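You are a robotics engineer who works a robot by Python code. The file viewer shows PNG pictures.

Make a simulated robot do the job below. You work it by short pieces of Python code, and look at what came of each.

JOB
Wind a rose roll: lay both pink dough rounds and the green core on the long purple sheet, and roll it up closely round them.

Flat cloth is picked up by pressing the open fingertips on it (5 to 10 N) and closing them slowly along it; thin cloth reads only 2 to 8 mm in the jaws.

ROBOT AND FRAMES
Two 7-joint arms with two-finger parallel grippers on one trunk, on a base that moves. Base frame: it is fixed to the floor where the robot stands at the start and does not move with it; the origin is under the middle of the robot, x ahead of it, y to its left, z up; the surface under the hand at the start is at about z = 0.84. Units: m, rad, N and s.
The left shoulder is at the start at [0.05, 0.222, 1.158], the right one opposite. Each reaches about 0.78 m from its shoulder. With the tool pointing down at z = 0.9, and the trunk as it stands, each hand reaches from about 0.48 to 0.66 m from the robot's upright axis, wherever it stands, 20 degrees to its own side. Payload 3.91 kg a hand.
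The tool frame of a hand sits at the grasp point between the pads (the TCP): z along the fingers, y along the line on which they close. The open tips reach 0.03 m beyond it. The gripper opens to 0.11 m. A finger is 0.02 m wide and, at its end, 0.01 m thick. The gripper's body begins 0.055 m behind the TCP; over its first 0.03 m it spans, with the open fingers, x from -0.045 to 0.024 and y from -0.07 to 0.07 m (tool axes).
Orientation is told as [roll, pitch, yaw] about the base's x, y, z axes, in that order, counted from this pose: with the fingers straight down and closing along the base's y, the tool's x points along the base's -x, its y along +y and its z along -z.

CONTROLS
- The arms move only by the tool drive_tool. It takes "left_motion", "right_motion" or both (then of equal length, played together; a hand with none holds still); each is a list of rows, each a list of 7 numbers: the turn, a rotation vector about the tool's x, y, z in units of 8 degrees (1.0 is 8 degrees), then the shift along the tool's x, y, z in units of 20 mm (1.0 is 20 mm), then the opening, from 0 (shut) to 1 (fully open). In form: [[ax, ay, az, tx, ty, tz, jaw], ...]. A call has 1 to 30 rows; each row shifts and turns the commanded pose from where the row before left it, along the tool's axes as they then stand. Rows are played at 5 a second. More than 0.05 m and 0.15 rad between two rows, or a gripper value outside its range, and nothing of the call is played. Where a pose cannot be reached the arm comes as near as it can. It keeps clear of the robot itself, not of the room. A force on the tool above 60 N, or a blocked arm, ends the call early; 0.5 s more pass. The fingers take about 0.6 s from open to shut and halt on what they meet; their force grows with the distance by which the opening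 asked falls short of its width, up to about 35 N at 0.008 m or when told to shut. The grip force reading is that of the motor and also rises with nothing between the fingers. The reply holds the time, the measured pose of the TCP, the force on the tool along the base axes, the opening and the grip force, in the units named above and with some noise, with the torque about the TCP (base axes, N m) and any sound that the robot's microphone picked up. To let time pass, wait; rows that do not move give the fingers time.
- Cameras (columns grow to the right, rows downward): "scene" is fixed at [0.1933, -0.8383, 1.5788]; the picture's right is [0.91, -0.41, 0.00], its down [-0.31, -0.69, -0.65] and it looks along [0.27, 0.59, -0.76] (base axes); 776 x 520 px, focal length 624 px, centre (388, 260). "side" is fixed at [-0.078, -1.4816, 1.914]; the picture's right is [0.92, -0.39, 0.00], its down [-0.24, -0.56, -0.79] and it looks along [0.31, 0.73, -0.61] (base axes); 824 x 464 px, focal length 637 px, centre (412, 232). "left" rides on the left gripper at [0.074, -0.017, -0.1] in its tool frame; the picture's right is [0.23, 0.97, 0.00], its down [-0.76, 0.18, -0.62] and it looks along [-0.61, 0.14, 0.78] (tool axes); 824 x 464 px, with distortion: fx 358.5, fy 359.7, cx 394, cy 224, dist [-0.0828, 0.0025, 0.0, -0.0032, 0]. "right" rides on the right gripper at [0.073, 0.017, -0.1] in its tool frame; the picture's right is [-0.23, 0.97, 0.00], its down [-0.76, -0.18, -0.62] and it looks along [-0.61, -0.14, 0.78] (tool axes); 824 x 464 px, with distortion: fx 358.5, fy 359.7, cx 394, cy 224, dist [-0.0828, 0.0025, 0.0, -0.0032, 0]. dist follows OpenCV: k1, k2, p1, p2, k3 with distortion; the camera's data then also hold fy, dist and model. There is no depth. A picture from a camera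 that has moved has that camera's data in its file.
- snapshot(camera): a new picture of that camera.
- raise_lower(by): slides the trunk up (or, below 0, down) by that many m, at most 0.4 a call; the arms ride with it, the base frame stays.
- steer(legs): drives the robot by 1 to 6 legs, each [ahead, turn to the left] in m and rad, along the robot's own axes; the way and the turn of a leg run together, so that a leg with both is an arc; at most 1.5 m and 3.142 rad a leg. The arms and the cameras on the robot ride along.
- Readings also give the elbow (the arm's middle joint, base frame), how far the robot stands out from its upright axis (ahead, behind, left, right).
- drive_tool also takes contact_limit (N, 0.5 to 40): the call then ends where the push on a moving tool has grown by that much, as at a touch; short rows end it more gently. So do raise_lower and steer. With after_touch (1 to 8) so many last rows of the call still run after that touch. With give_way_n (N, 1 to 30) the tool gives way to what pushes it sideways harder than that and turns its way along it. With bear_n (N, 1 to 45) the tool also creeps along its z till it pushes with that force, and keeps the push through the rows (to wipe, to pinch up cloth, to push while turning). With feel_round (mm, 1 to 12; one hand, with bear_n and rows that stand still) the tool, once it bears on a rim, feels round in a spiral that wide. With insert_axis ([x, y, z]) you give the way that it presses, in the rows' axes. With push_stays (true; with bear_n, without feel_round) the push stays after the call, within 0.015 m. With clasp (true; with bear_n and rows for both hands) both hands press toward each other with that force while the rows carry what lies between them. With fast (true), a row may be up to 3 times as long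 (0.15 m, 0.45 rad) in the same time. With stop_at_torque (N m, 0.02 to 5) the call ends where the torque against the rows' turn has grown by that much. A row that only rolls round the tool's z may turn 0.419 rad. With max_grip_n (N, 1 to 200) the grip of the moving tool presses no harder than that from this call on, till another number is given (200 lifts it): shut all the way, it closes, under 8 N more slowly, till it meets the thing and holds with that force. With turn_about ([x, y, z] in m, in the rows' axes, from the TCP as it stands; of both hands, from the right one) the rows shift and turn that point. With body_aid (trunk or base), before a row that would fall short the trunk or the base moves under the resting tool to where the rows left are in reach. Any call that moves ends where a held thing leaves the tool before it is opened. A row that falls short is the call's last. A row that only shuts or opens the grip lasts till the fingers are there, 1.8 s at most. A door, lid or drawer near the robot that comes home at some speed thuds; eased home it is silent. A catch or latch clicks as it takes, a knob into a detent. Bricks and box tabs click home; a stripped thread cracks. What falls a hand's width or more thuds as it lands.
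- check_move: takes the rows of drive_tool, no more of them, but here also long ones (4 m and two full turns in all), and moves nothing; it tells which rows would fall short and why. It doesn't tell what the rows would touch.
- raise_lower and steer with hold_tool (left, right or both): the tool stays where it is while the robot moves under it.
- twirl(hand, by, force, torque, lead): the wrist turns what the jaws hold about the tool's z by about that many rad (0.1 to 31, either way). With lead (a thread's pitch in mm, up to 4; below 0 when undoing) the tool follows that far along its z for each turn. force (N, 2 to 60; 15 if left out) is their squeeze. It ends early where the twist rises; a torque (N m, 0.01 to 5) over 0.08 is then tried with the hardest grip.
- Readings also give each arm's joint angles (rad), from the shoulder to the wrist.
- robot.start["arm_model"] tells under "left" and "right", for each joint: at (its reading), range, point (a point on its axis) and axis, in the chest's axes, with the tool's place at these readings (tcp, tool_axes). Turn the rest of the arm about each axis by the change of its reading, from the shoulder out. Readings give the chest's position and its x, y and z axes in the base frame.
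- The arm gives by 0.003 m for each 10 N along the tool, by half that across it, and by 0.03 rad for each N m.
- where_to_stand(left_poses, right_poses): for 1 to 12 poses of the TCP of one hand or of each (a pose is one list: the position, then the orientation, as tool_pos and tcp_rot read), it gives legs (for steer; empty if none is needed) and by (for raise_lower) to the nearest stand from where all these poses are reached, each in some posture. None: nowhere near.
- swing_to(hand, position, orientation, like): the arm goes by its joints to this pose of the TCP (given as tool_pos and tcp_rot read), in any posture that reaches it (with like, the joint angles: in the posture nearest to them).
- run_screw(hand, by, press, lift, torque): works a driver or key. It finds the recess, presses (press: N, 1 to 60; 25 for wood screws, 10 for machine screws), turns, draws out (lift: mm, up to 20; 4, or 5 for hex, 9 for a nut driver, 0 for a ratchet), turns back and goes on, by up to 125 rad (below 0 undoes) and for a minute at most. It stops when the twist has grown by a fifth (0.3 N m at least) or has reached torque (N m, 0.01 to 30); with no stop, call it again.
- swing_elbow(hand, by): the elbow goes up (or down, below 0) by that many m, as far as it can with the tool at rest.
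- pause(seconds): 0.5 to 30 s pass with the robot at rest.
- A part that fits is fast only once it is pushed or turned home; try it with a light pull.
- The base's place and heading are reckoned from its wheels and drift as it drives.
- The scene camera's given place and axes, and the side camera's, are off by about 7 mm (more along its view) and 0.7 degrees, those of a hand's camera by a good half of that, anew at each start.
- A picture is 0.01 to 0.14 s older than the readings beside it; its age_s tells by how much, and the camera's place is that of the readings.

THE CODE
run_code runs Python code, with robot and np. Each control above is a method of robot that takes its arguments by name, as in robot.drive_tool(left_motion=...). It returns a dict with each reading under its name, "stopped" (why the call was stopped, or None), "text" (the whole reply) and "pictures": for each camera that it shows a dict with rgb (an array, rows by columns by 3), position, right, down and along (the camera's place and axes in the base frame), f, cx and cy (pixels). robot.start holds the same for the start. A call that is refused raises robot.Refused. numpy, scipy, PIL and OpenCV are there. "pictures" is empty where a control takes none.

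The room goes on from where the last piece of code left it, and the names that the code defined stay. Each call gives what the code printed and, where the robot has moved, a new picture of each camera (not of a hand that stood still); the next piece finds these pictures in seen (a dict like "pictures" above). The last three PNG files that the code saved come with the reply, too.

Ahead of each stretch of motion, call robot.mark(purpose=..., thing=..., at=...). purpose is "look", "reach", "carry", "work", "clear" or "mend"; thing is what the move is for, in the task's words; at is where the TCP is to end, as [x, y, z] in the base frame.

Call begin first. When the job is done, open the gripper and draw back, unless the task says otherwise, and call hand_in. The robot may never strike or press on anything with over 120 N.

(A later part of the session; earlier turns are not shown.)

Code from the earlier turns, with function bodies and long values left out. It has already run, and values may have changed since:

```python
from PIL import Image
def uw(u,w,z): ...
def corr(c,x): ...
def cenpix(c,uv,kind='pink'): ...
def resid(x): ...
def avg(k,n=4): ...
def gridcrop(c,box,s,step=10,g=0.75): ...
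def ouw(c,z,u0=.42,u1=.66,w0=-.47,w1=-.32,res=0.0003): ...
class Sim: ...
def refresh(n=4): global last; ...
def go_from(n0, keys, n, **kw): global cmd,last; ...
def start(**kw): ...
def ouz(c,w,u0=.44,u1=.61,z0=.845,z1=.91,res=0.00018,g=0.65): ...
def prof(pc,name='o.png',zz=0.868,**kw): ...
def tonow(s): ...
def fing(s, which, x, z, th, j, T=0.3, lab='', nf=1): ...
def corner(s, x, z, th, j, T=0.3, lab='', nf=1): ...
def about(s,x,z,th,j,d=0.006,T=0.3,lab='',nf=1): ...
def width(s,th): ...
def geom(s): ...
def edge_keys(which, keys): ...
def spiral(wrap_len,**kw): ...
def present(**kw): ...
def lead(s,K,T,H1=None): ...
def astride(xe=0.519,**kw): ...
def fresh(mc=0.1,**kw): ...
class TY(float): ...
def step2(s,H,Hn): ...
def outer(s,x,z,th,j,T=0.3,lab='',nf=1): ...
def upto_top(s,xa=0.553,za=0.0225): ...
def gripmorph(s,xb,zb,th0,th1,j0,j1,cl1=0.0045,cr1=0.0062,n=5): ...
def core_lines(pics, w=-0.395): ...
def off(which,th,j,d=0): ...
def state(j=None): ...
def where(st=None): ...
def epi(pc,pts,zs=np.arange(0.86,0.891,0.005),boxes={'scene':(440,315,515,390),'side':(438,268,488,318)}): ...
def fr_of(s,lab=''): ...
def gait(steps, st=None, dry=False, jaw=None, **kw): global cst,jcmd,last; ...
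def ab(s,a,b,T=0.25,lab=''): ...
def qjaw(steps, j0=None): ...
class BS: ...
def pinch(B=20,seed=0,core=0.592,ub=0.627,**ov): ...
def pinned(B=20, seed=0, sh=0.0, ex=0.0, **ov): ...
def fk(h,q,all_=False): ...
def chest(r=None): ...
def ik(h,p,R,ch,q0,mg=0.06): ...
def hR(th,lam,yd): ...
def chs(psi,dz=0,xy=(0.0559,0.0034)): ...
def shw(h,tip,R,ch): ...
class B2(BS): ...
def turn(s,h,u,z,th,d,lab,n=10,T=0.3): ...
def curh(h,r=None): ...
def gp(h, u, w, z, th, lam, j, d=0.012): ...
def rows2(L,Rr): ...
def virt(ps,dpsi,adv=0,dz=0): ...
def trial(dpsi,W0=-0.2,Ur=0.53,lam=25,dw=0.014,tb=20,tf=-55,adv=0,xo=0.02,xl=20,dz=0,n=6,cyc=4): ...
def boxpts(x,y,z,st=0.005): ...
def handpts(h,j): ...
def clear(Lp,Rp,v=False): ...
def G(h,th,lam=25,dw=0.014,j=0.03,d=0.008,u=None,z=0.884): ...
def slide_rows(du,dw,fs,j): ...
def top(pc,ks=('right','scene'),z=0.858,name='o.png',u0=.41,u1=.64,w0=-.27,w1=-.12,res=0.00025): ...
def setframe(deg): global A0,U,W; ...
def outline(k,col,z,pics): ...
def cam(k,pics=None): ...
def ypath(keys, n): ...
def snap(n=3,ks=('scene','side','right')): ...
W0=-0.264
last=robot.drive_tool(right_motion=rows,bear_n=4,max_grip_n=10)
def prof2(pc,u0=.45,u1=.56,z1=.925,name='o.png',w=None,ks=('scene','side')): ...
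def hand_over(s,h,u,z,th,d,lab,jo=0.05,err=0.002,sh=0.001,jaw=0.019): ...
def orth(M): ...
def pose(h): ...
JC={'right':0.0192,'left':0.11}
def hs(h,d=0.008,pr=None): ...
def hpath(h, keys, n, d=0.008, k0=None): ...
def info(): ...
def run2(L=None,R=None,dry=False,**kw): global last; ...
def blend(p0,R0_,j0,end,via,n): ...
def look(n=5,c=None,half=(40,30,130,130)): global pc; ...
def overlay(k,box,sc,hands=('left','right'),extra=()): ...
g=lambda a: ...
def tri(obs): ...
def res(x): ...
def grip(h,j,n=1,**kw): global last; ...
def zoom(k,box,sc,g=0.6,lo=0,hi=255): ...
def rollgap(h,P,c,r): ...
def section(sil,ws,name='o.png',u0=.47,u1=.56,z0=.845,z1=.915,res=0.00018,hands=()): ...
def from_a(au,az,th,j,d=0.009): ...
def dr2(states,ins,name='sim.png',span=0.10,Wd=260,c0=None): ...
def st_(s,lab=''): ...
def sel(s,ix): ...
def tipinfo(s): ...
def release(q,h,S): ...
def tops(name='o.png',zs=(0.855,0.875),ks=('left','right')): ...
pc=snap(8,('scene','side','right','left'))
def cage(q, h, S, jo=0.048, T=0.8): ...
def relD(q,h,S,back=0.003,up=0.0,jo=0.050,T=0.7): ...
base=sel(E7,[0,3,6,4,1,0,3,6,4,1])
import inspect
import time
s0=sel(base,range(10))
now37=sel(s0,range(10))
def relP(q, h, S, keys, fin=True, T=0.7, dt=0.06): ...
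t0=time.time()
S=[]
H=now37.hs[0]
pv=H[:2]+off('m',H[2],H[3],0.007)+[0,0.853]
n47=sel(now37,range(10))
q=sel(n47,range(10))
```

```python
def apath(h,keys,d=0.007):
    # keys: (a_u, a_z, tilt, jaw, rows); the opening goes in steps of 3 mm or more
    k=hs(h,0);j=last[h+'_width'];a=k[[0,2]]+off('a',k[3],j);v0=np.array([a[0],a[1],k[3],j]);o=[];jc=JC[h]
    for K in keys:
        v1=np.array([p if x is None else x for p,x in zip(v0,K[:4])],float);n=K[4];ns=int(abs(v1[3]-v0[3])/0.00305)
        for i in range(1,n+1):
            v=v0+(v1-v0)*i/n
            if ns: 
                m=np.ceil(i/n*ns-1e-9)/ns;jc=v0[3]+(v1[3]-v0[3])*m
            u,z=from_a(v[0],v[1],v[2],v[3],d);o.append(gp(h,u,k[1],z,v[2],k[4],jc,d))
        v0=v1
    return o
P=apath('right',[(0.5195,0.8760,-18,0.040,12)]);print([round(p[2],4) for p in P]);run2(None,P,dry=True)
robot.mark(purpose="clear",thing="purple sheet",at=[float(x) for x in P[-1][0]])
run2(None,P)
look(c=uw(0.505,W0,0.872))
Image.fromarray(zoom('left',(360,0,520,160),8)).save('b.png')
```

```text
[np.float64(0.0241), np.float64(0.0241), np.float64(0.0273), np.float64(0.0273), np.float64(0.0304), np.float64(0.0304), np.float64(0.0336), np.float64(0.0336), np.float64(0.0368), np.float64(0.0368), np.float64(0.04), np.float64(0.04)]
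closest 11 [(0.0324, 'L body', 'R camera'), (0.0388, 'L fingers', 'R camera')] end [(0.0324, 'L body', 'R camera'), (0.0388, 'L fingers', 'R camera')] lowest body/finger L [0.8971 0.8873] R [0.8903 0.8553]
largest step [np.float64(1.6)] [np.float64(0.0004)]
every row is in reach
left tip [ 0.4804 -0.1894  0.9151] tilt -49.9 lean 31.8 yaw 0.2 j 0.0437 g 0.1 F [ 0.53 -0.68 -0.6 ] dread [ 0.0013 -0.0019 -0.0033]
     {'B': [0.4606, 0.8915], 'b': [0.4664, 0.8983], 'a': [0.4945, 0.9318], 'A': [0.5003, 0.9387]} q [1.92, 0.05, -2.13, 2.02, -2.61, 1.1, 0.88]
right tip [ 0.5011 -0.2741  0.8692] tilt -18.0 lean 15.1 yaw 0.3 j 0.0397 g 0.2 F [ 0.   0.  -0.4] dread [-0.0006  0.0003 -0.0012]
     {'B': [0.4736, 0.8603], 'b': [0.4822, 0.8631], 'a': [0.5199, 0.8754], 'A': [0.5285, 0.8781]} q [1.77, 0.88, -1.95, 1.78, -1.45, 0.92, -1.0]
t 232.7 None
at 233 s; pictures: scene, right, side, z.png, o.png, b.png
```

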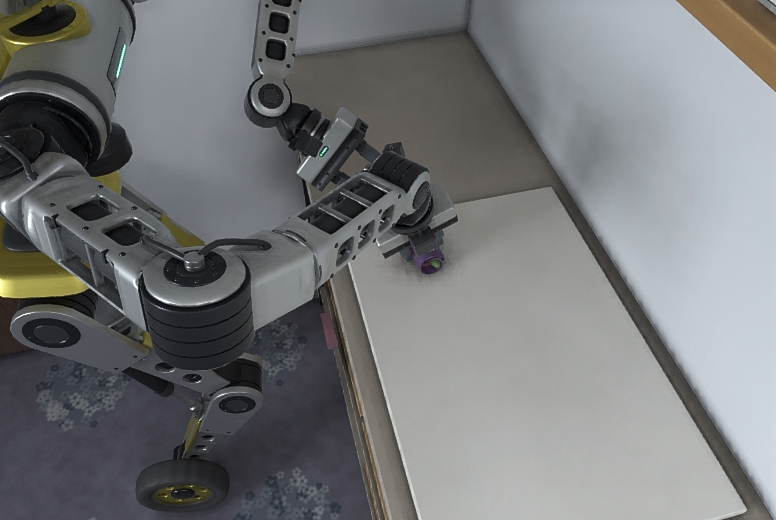

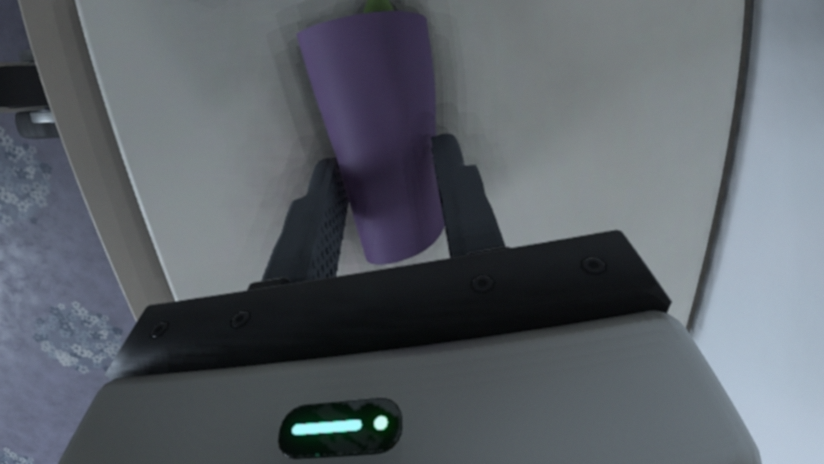

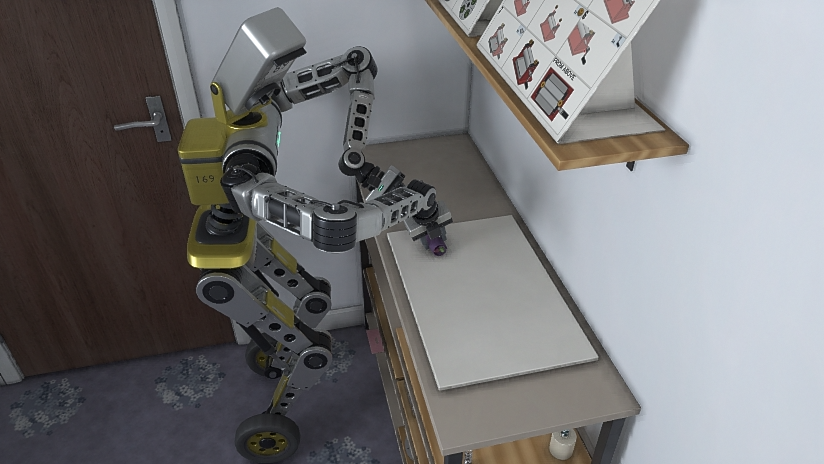

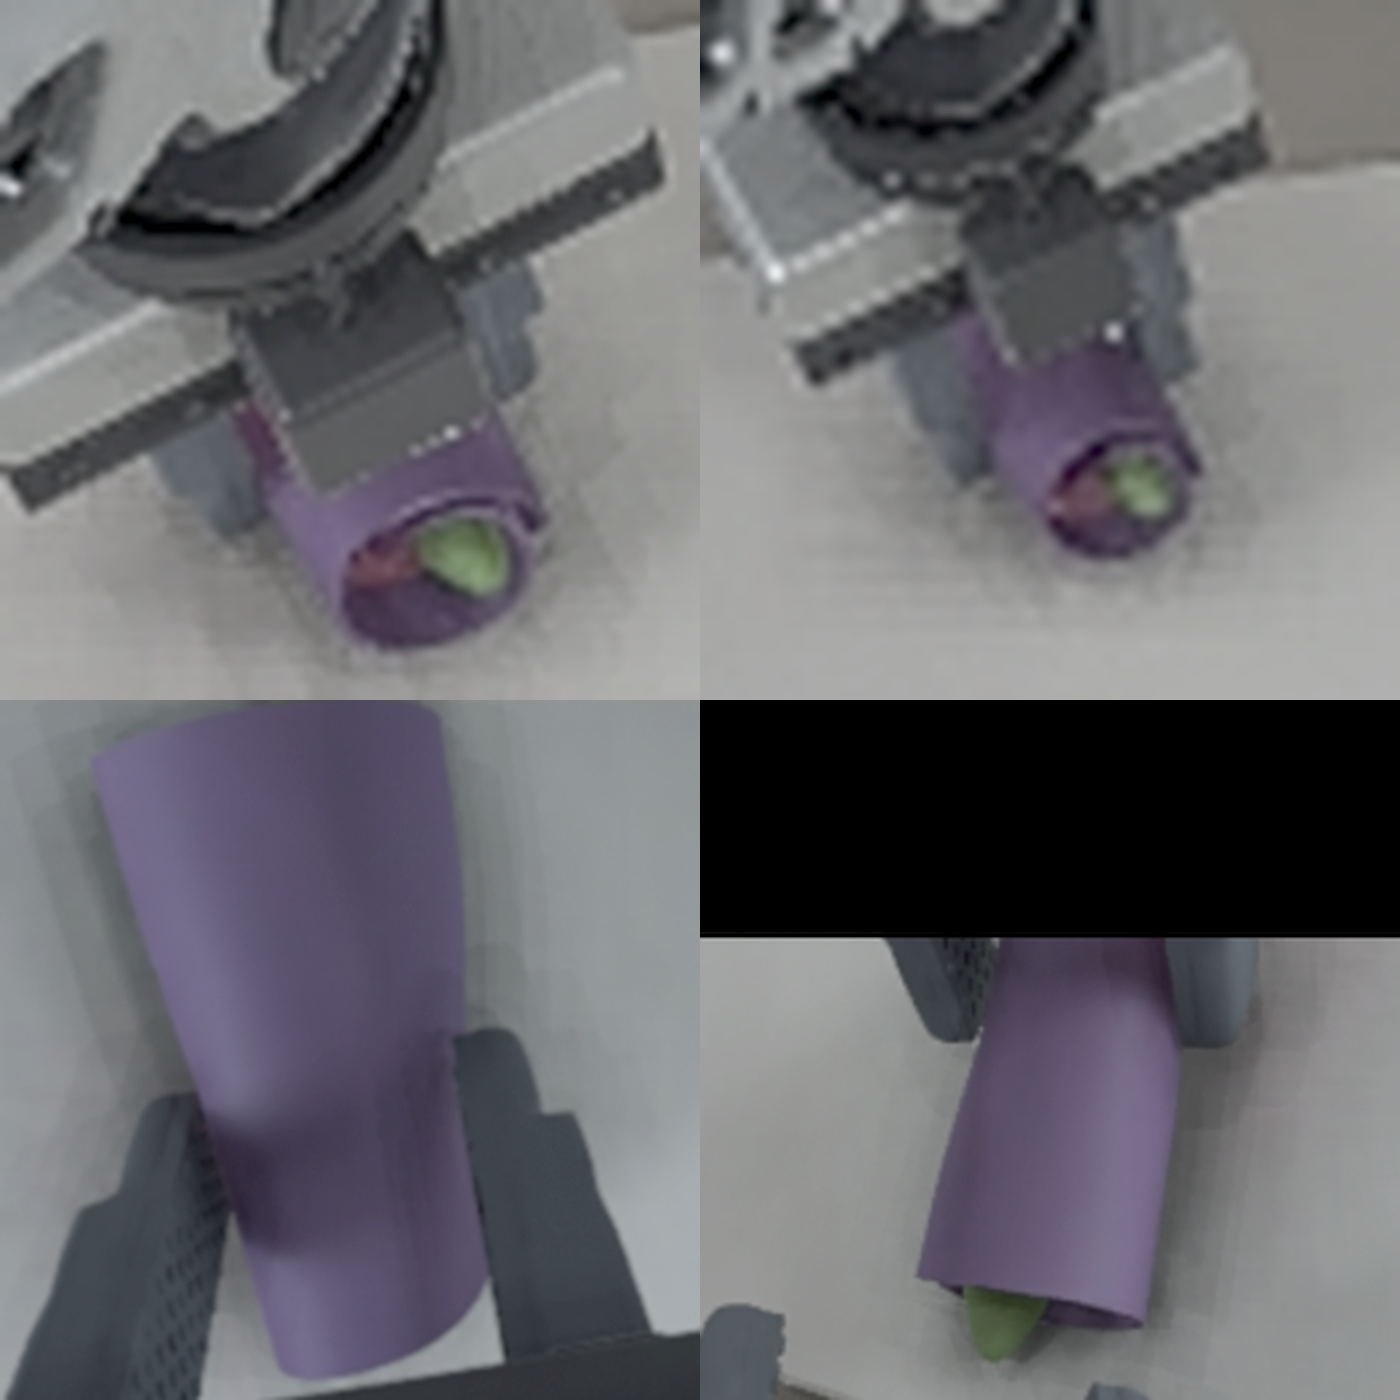

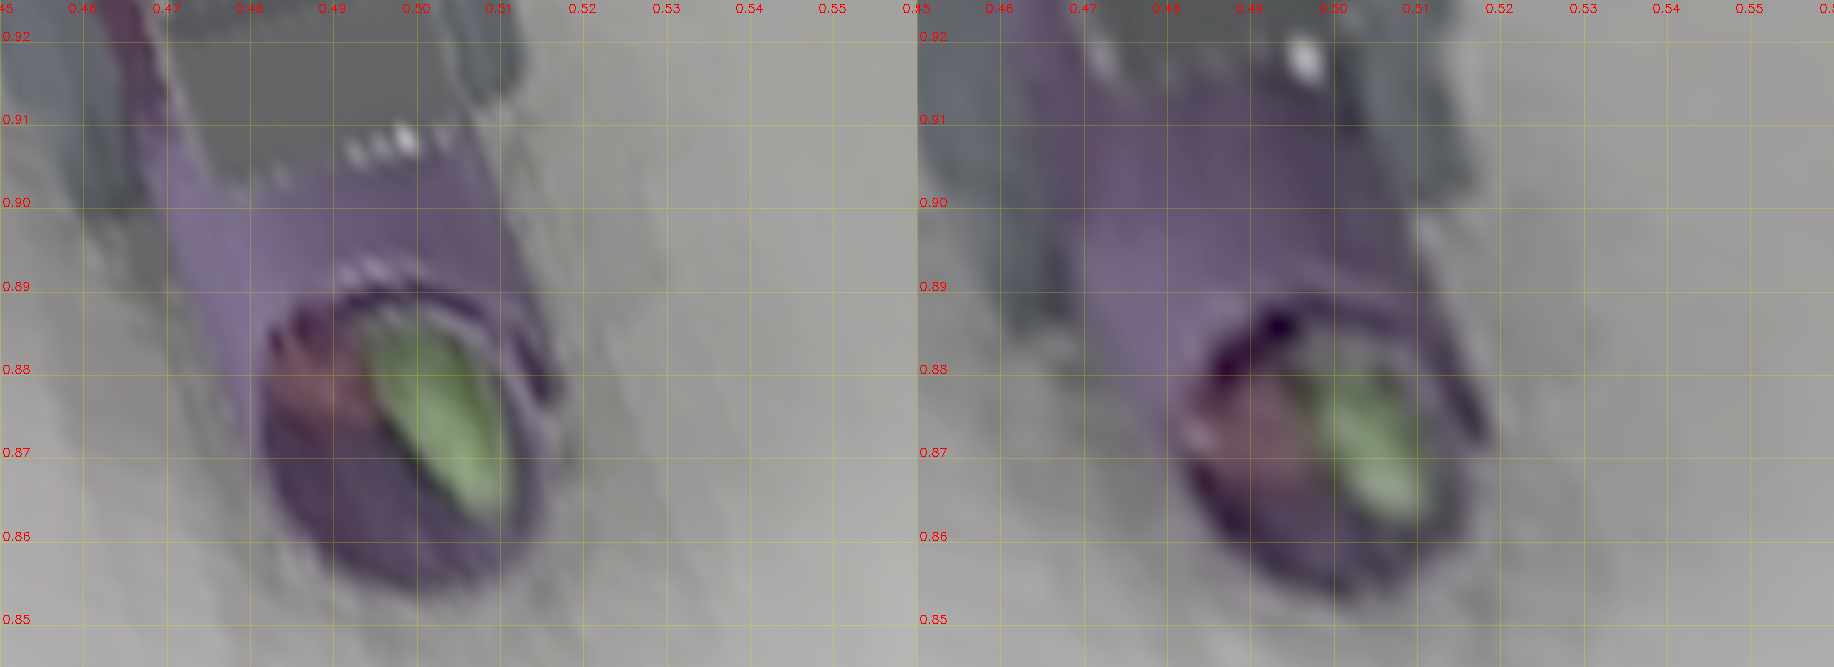

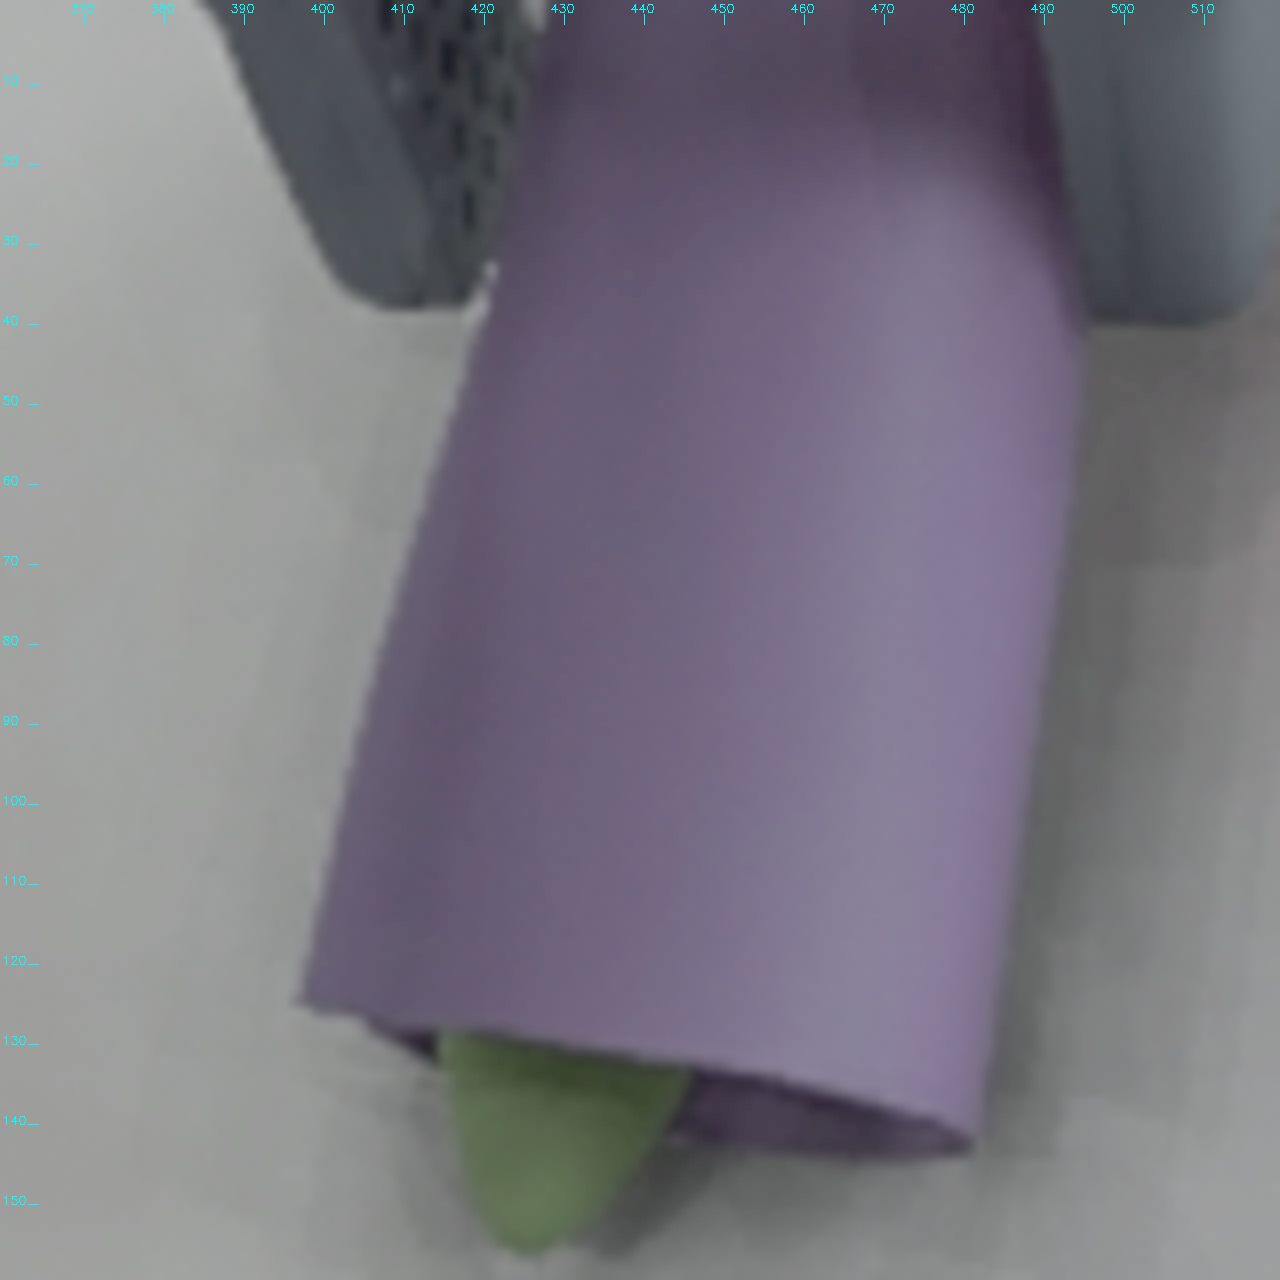

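```python
tops('t.png',zs=(0.862,0.872))
Image.fromarray(zoom('right',(280,0,500,280),5,g=0.55)).save('b.png')
a1=zoom('scene',(405,235,460,290),14,g=0.7);a2=zoom('side',(412,222,467,277),14,g=0.7)
Image.fromarray(np.hstack([a1,a2])).save('c.png')
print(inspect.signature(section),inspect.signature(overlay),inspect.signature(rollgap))
```

```text
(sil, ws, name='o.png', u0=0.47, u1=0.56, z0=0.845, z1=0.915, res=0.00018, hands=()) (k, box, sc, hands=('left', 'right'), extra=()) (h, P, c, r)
at 233 s; pictures: t.png, b.png, c.png
```

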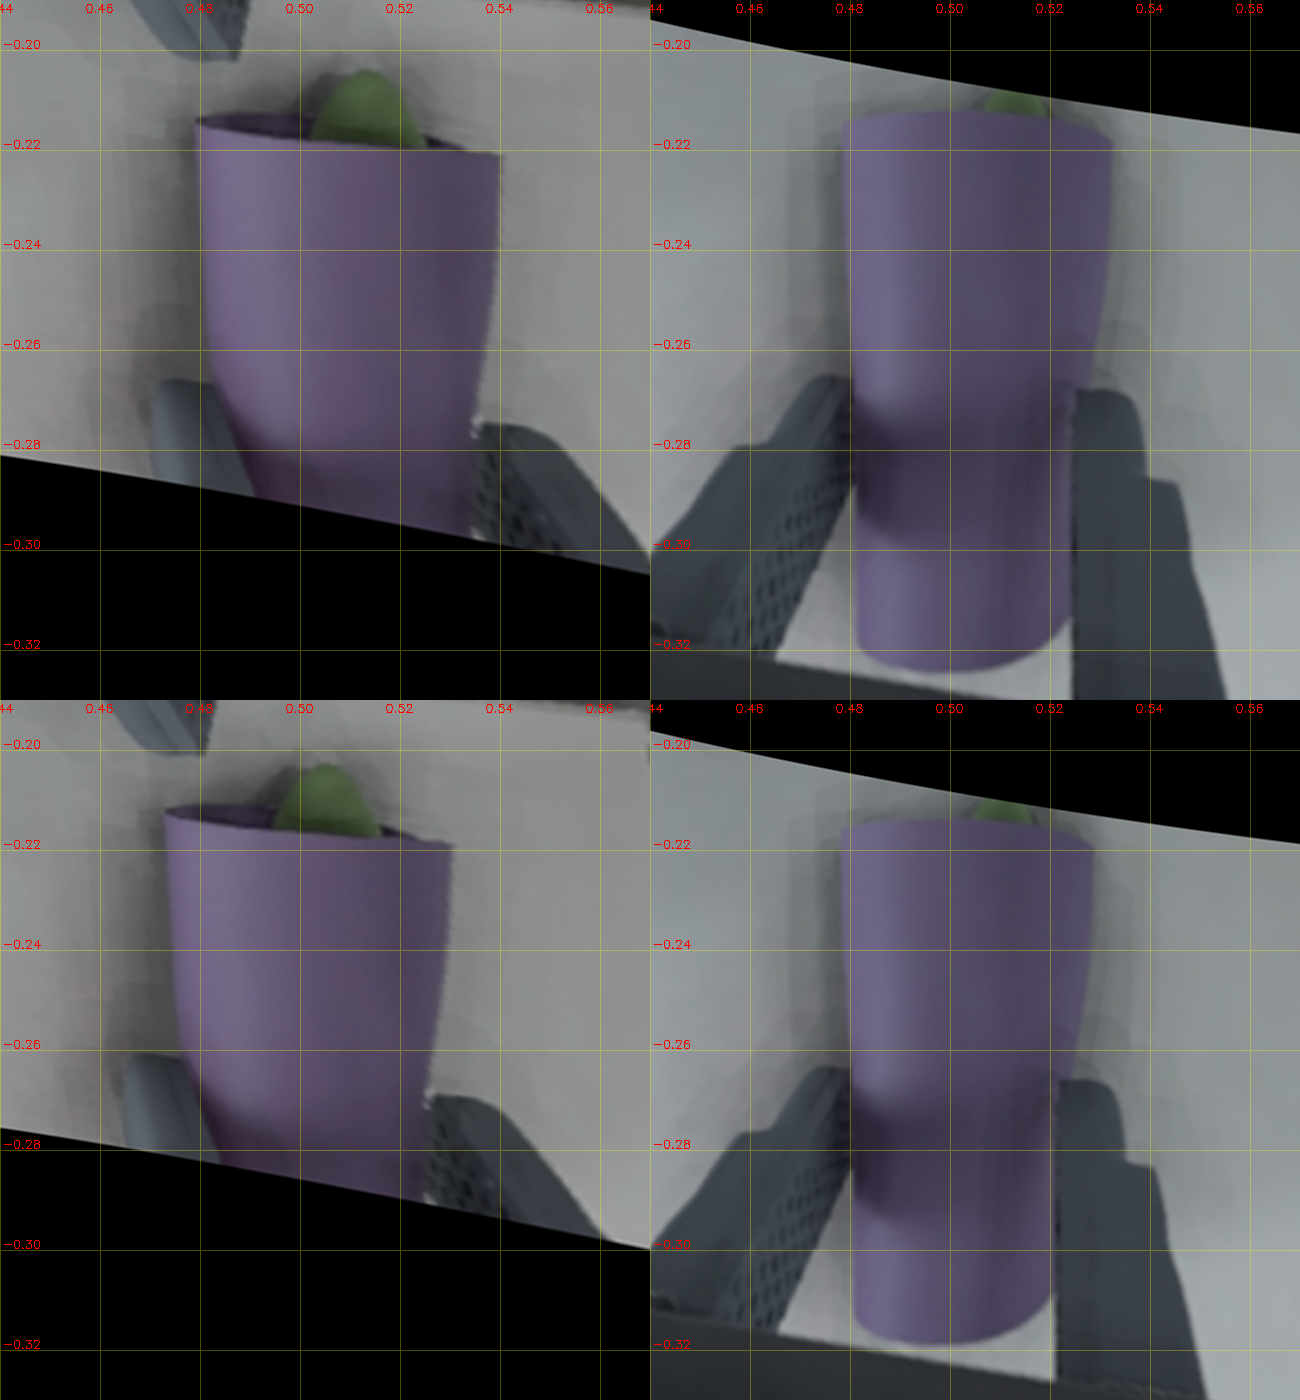

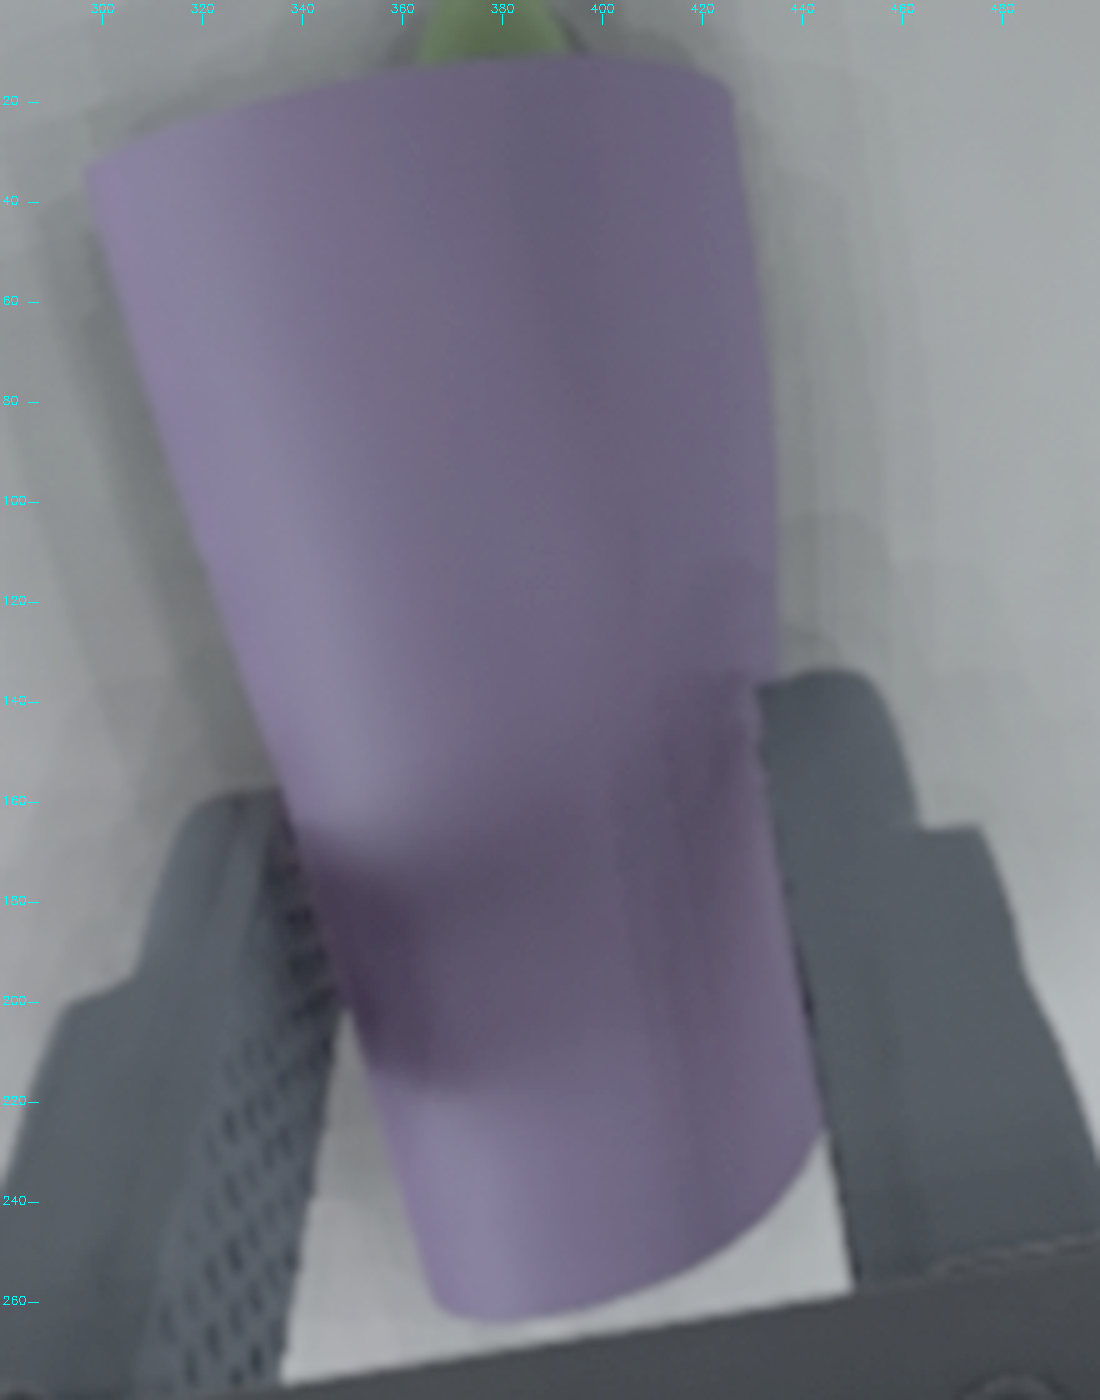

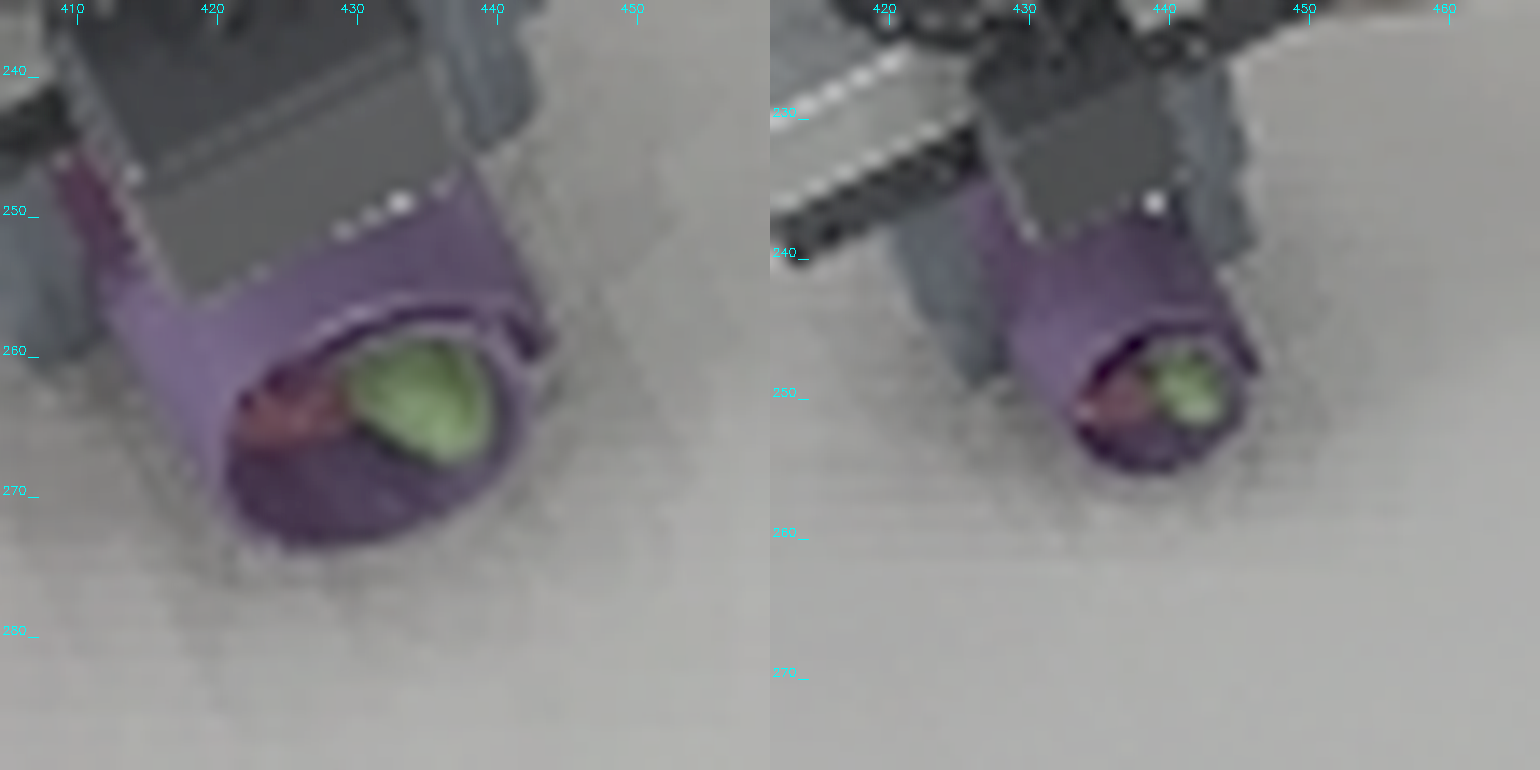

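```python
pc_prev=pc
P=apath('right',[(0.5200,0.8752,-14,0.0462,6)]);print([round(p[2],4) for p in P])
run2(None,P)
look(c=uw(0.505,W0,0.872))
tops('t.png',zs=(0.868,))
```

```text
[np.float64(0.043), np.float64(0.043), np.float64(0.043), np.float64(0.0462), np.float64(0.0462), np.float64(0.0462)]
left tip [ 0.4805 -0.1895  0.915 ] tilt -49.9 lean 31.8 yaw 0.2 j 0.0437 g 0.0 F [-0.9  -0.04  0.  ] dread [ 0.0013 -0.0017 -0.0032]
     {'B': [0.4607, 0.8913], 'b': [0.4665, 0.8982], 'a': [0.4946, 0.9317], 'A': [0.5004, 0.9386]} q [1.92, 0.05, -2.13, 2.02, -2.61, 1.1, 0.88]
right tip [ 0.4961 -0.2737  0.8684] tilt -14.0 lean 15.2 yaw -0.2 j 0.0467 g 0.2 F [ 0.41 -0.28 -0.4 ] dread [ 0.0004 -0.0005 -0.0002]
     {'B': [0.4647, 0.8606], 'b': [0.4735, 0.8628], 'a': [0.5188, 0.8741], 'A': [0.5275, 0.8762]} q [1.77, 0.85, -1.94, 1.73, -1.38, 0.99, -1.03]
t 234.4 None
at 234 s; pictures: scene, right, side, z.png, o.png, t.png
```

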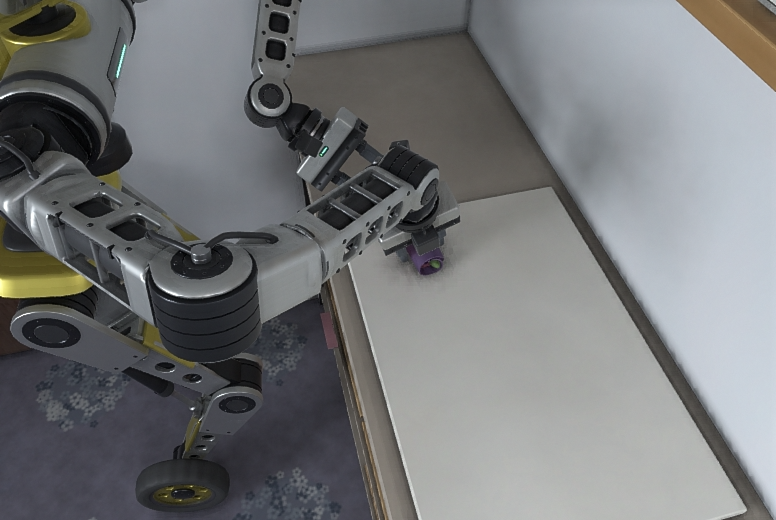

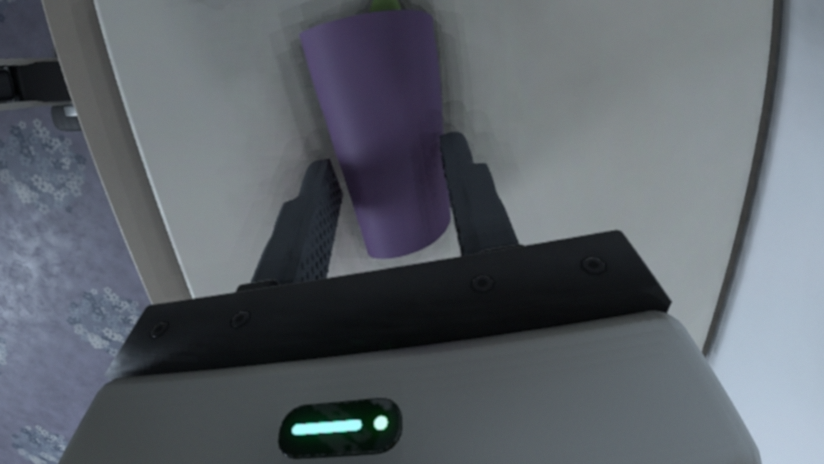

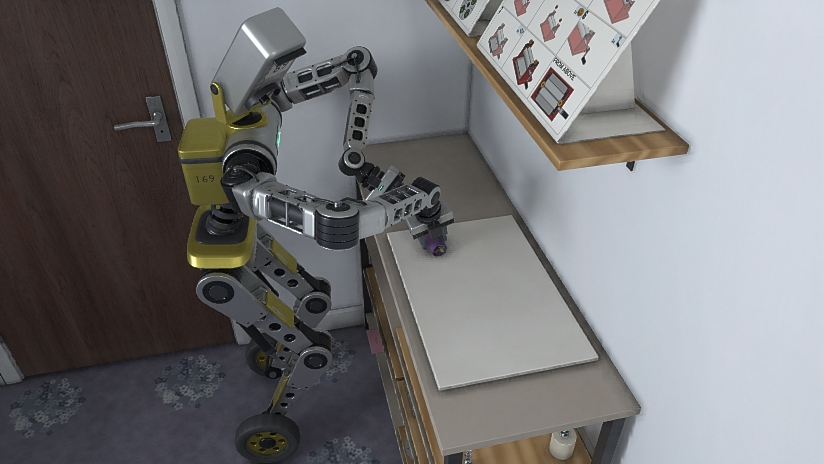

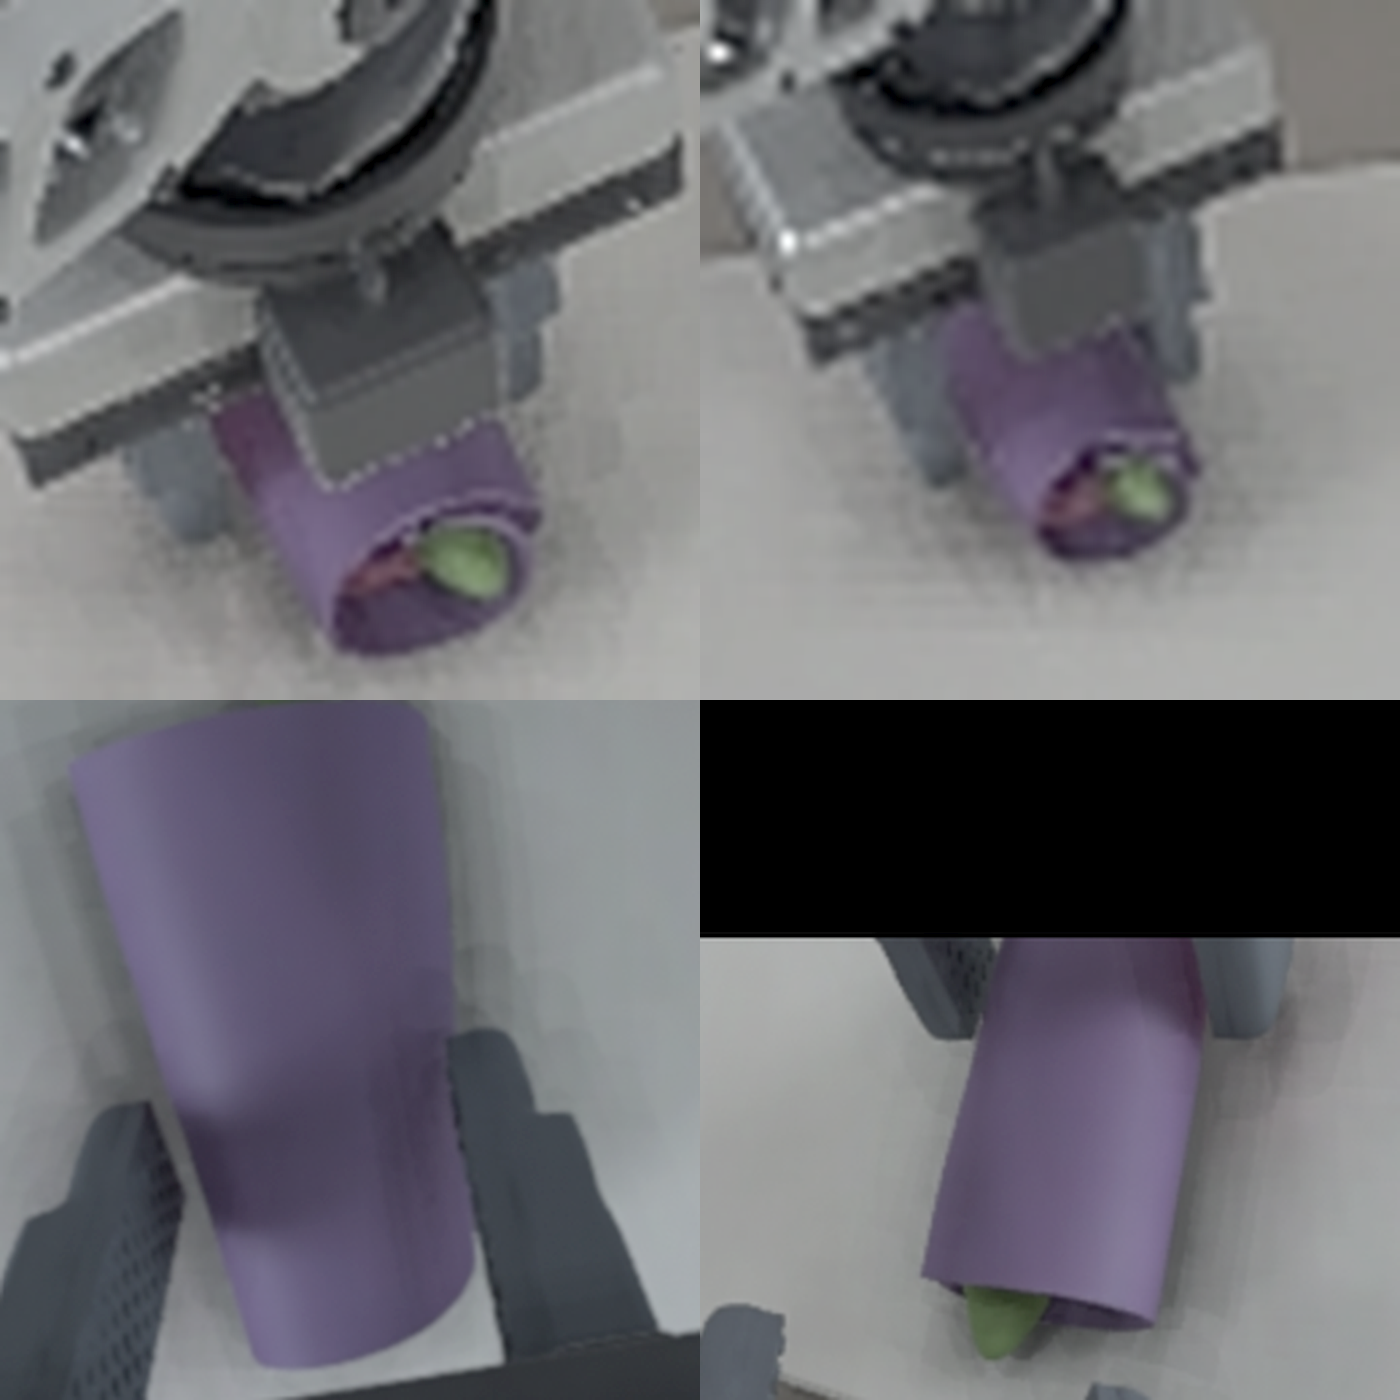

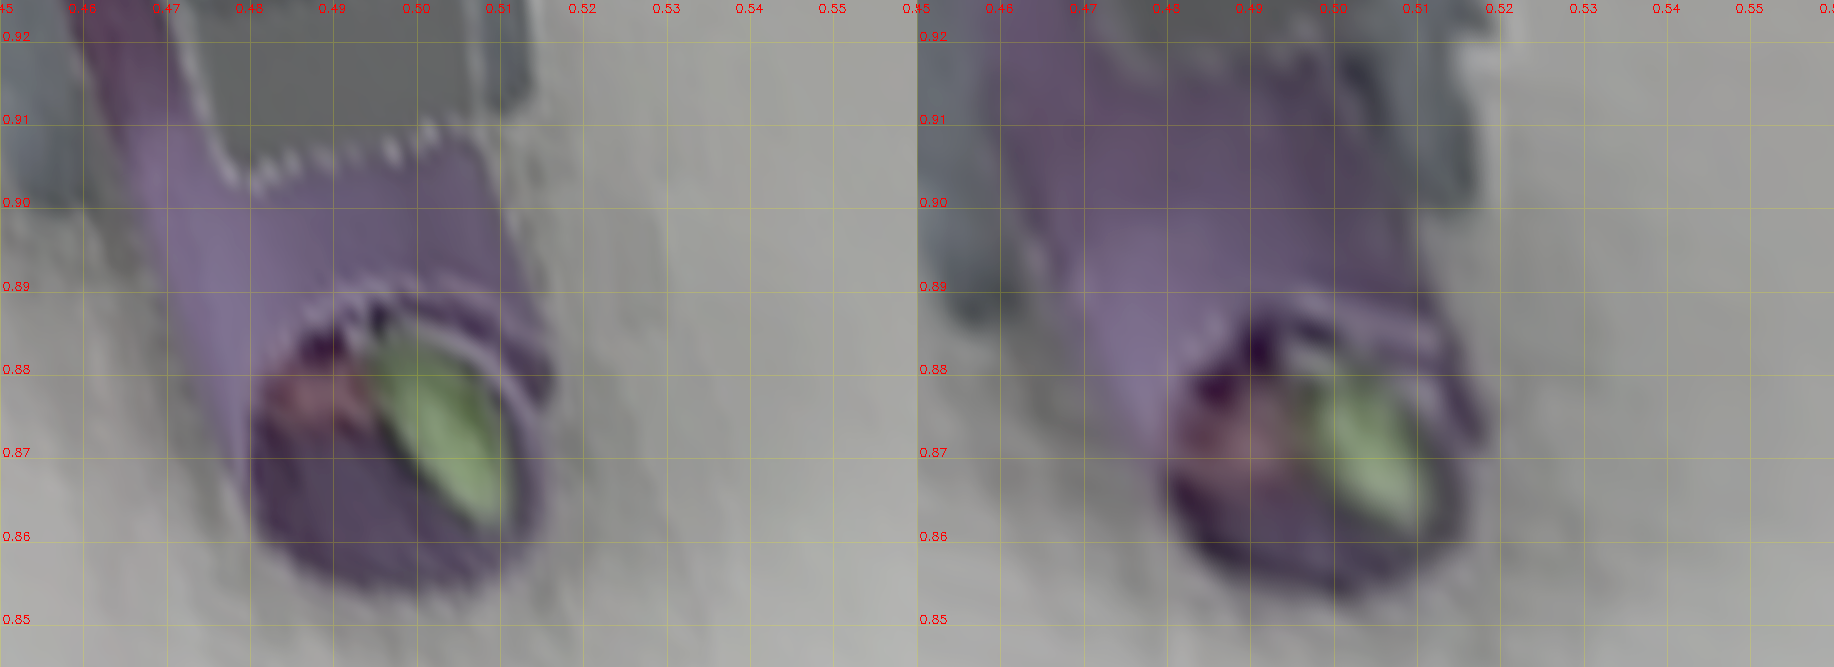

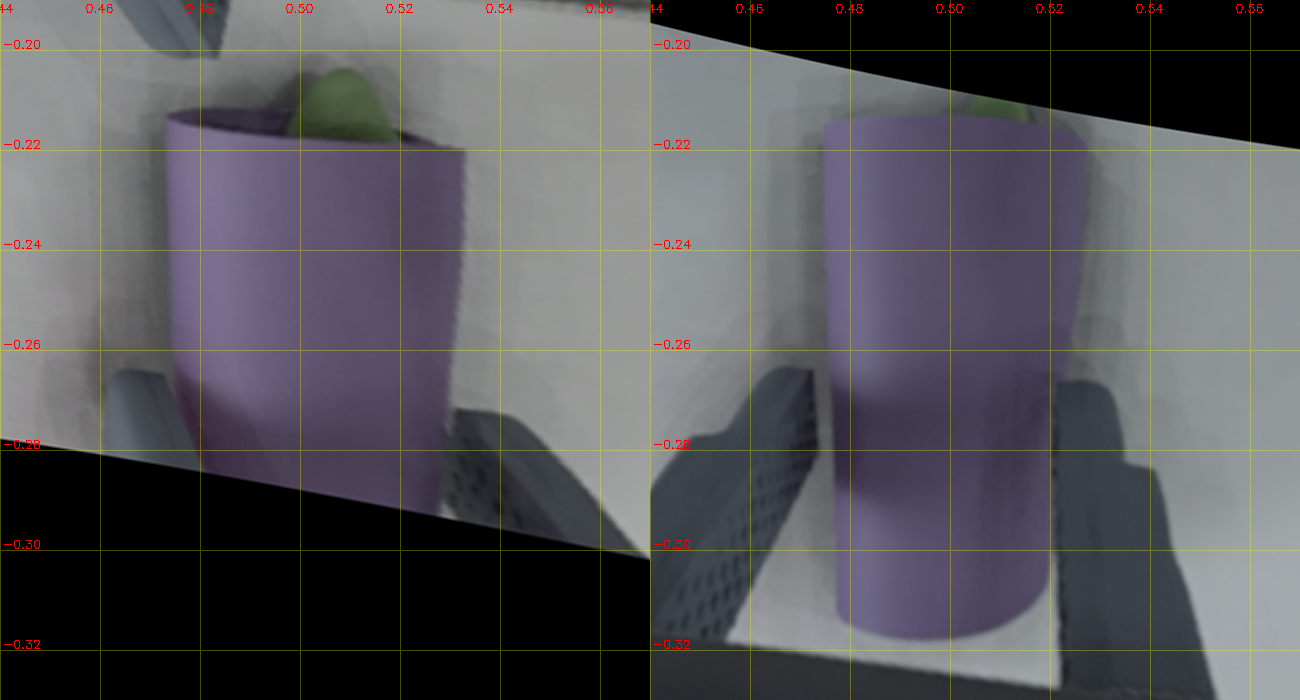

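```python
def sil(pcs,k,rows):
    im=pcs[k]['rgb'].astype(float);m=((im[...,2]+im[...,0])/2-im[...,1]);o=[]
    for r in rows:
        v=m[r-1:r+2].mean(0);ix=np.where(v[250:560]>9)[0]+250
        o.append((int(ix.min()),int(ix.max())) if len(ix) else None)
    return o
print(sil(pc,'left',(60,90,115)));pc_prev=pc
P=apath('right',[(0.5222,0.8745,-13,0.0500,4)]);print([round(p[2],4) for p in P])
run2(None,P)
look(c=uw(0.505,W0,0.872));print(sil(pc,'left',(60,90,115)))
tops('t.png',zs=(0.868,))
```

```text
[(415, 500), (407, 494), (401, 490)]
[np.float64(0.05), np.float64(0.05), np.float64(0.05), np.float64(0.05)]
left tip [ 0.4805 -0.1894  0.9149] tilt -49.9 lean 31.8 yaw 0.2 j 0.0437 g 0.0 F [0.1 0.1 0. ] dread [ 0.0013 -0.0018 -0.0032]
     {'B': [0.4607, 0.8913], 'b': [0.4665, 0.8982], 'a': [0.4946, 0.9317], 'A': [0.5004, 0.9386]} q [1.92, 0.05, -2.13, 2.02, -2.61, 1.1, 0.88]
right tip [ 0.4998 -0.2734  0.8703] tilt -13.2 lean 15.0 yaw -0.2 j 0.0497 g 0.0 F [ 0.33 -0.59  0.1 ] dread [-0.0001 -0.0005 -0.0006]
     {'B': [0.4669, 0.8625], 'b': [0.4756, 0.8646], 'a': [0.524, 0.876], 'A': [0.5328, 0.878]} q [1.77, 0.84, -1.94, 1.71, -1.37, 1.0, -1.03]
t 235.6 None
[(413, 498), (406, 493), (401, 489)]
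at 236 s; pictures: scene, right, side, z.png, o.png, t.png
```

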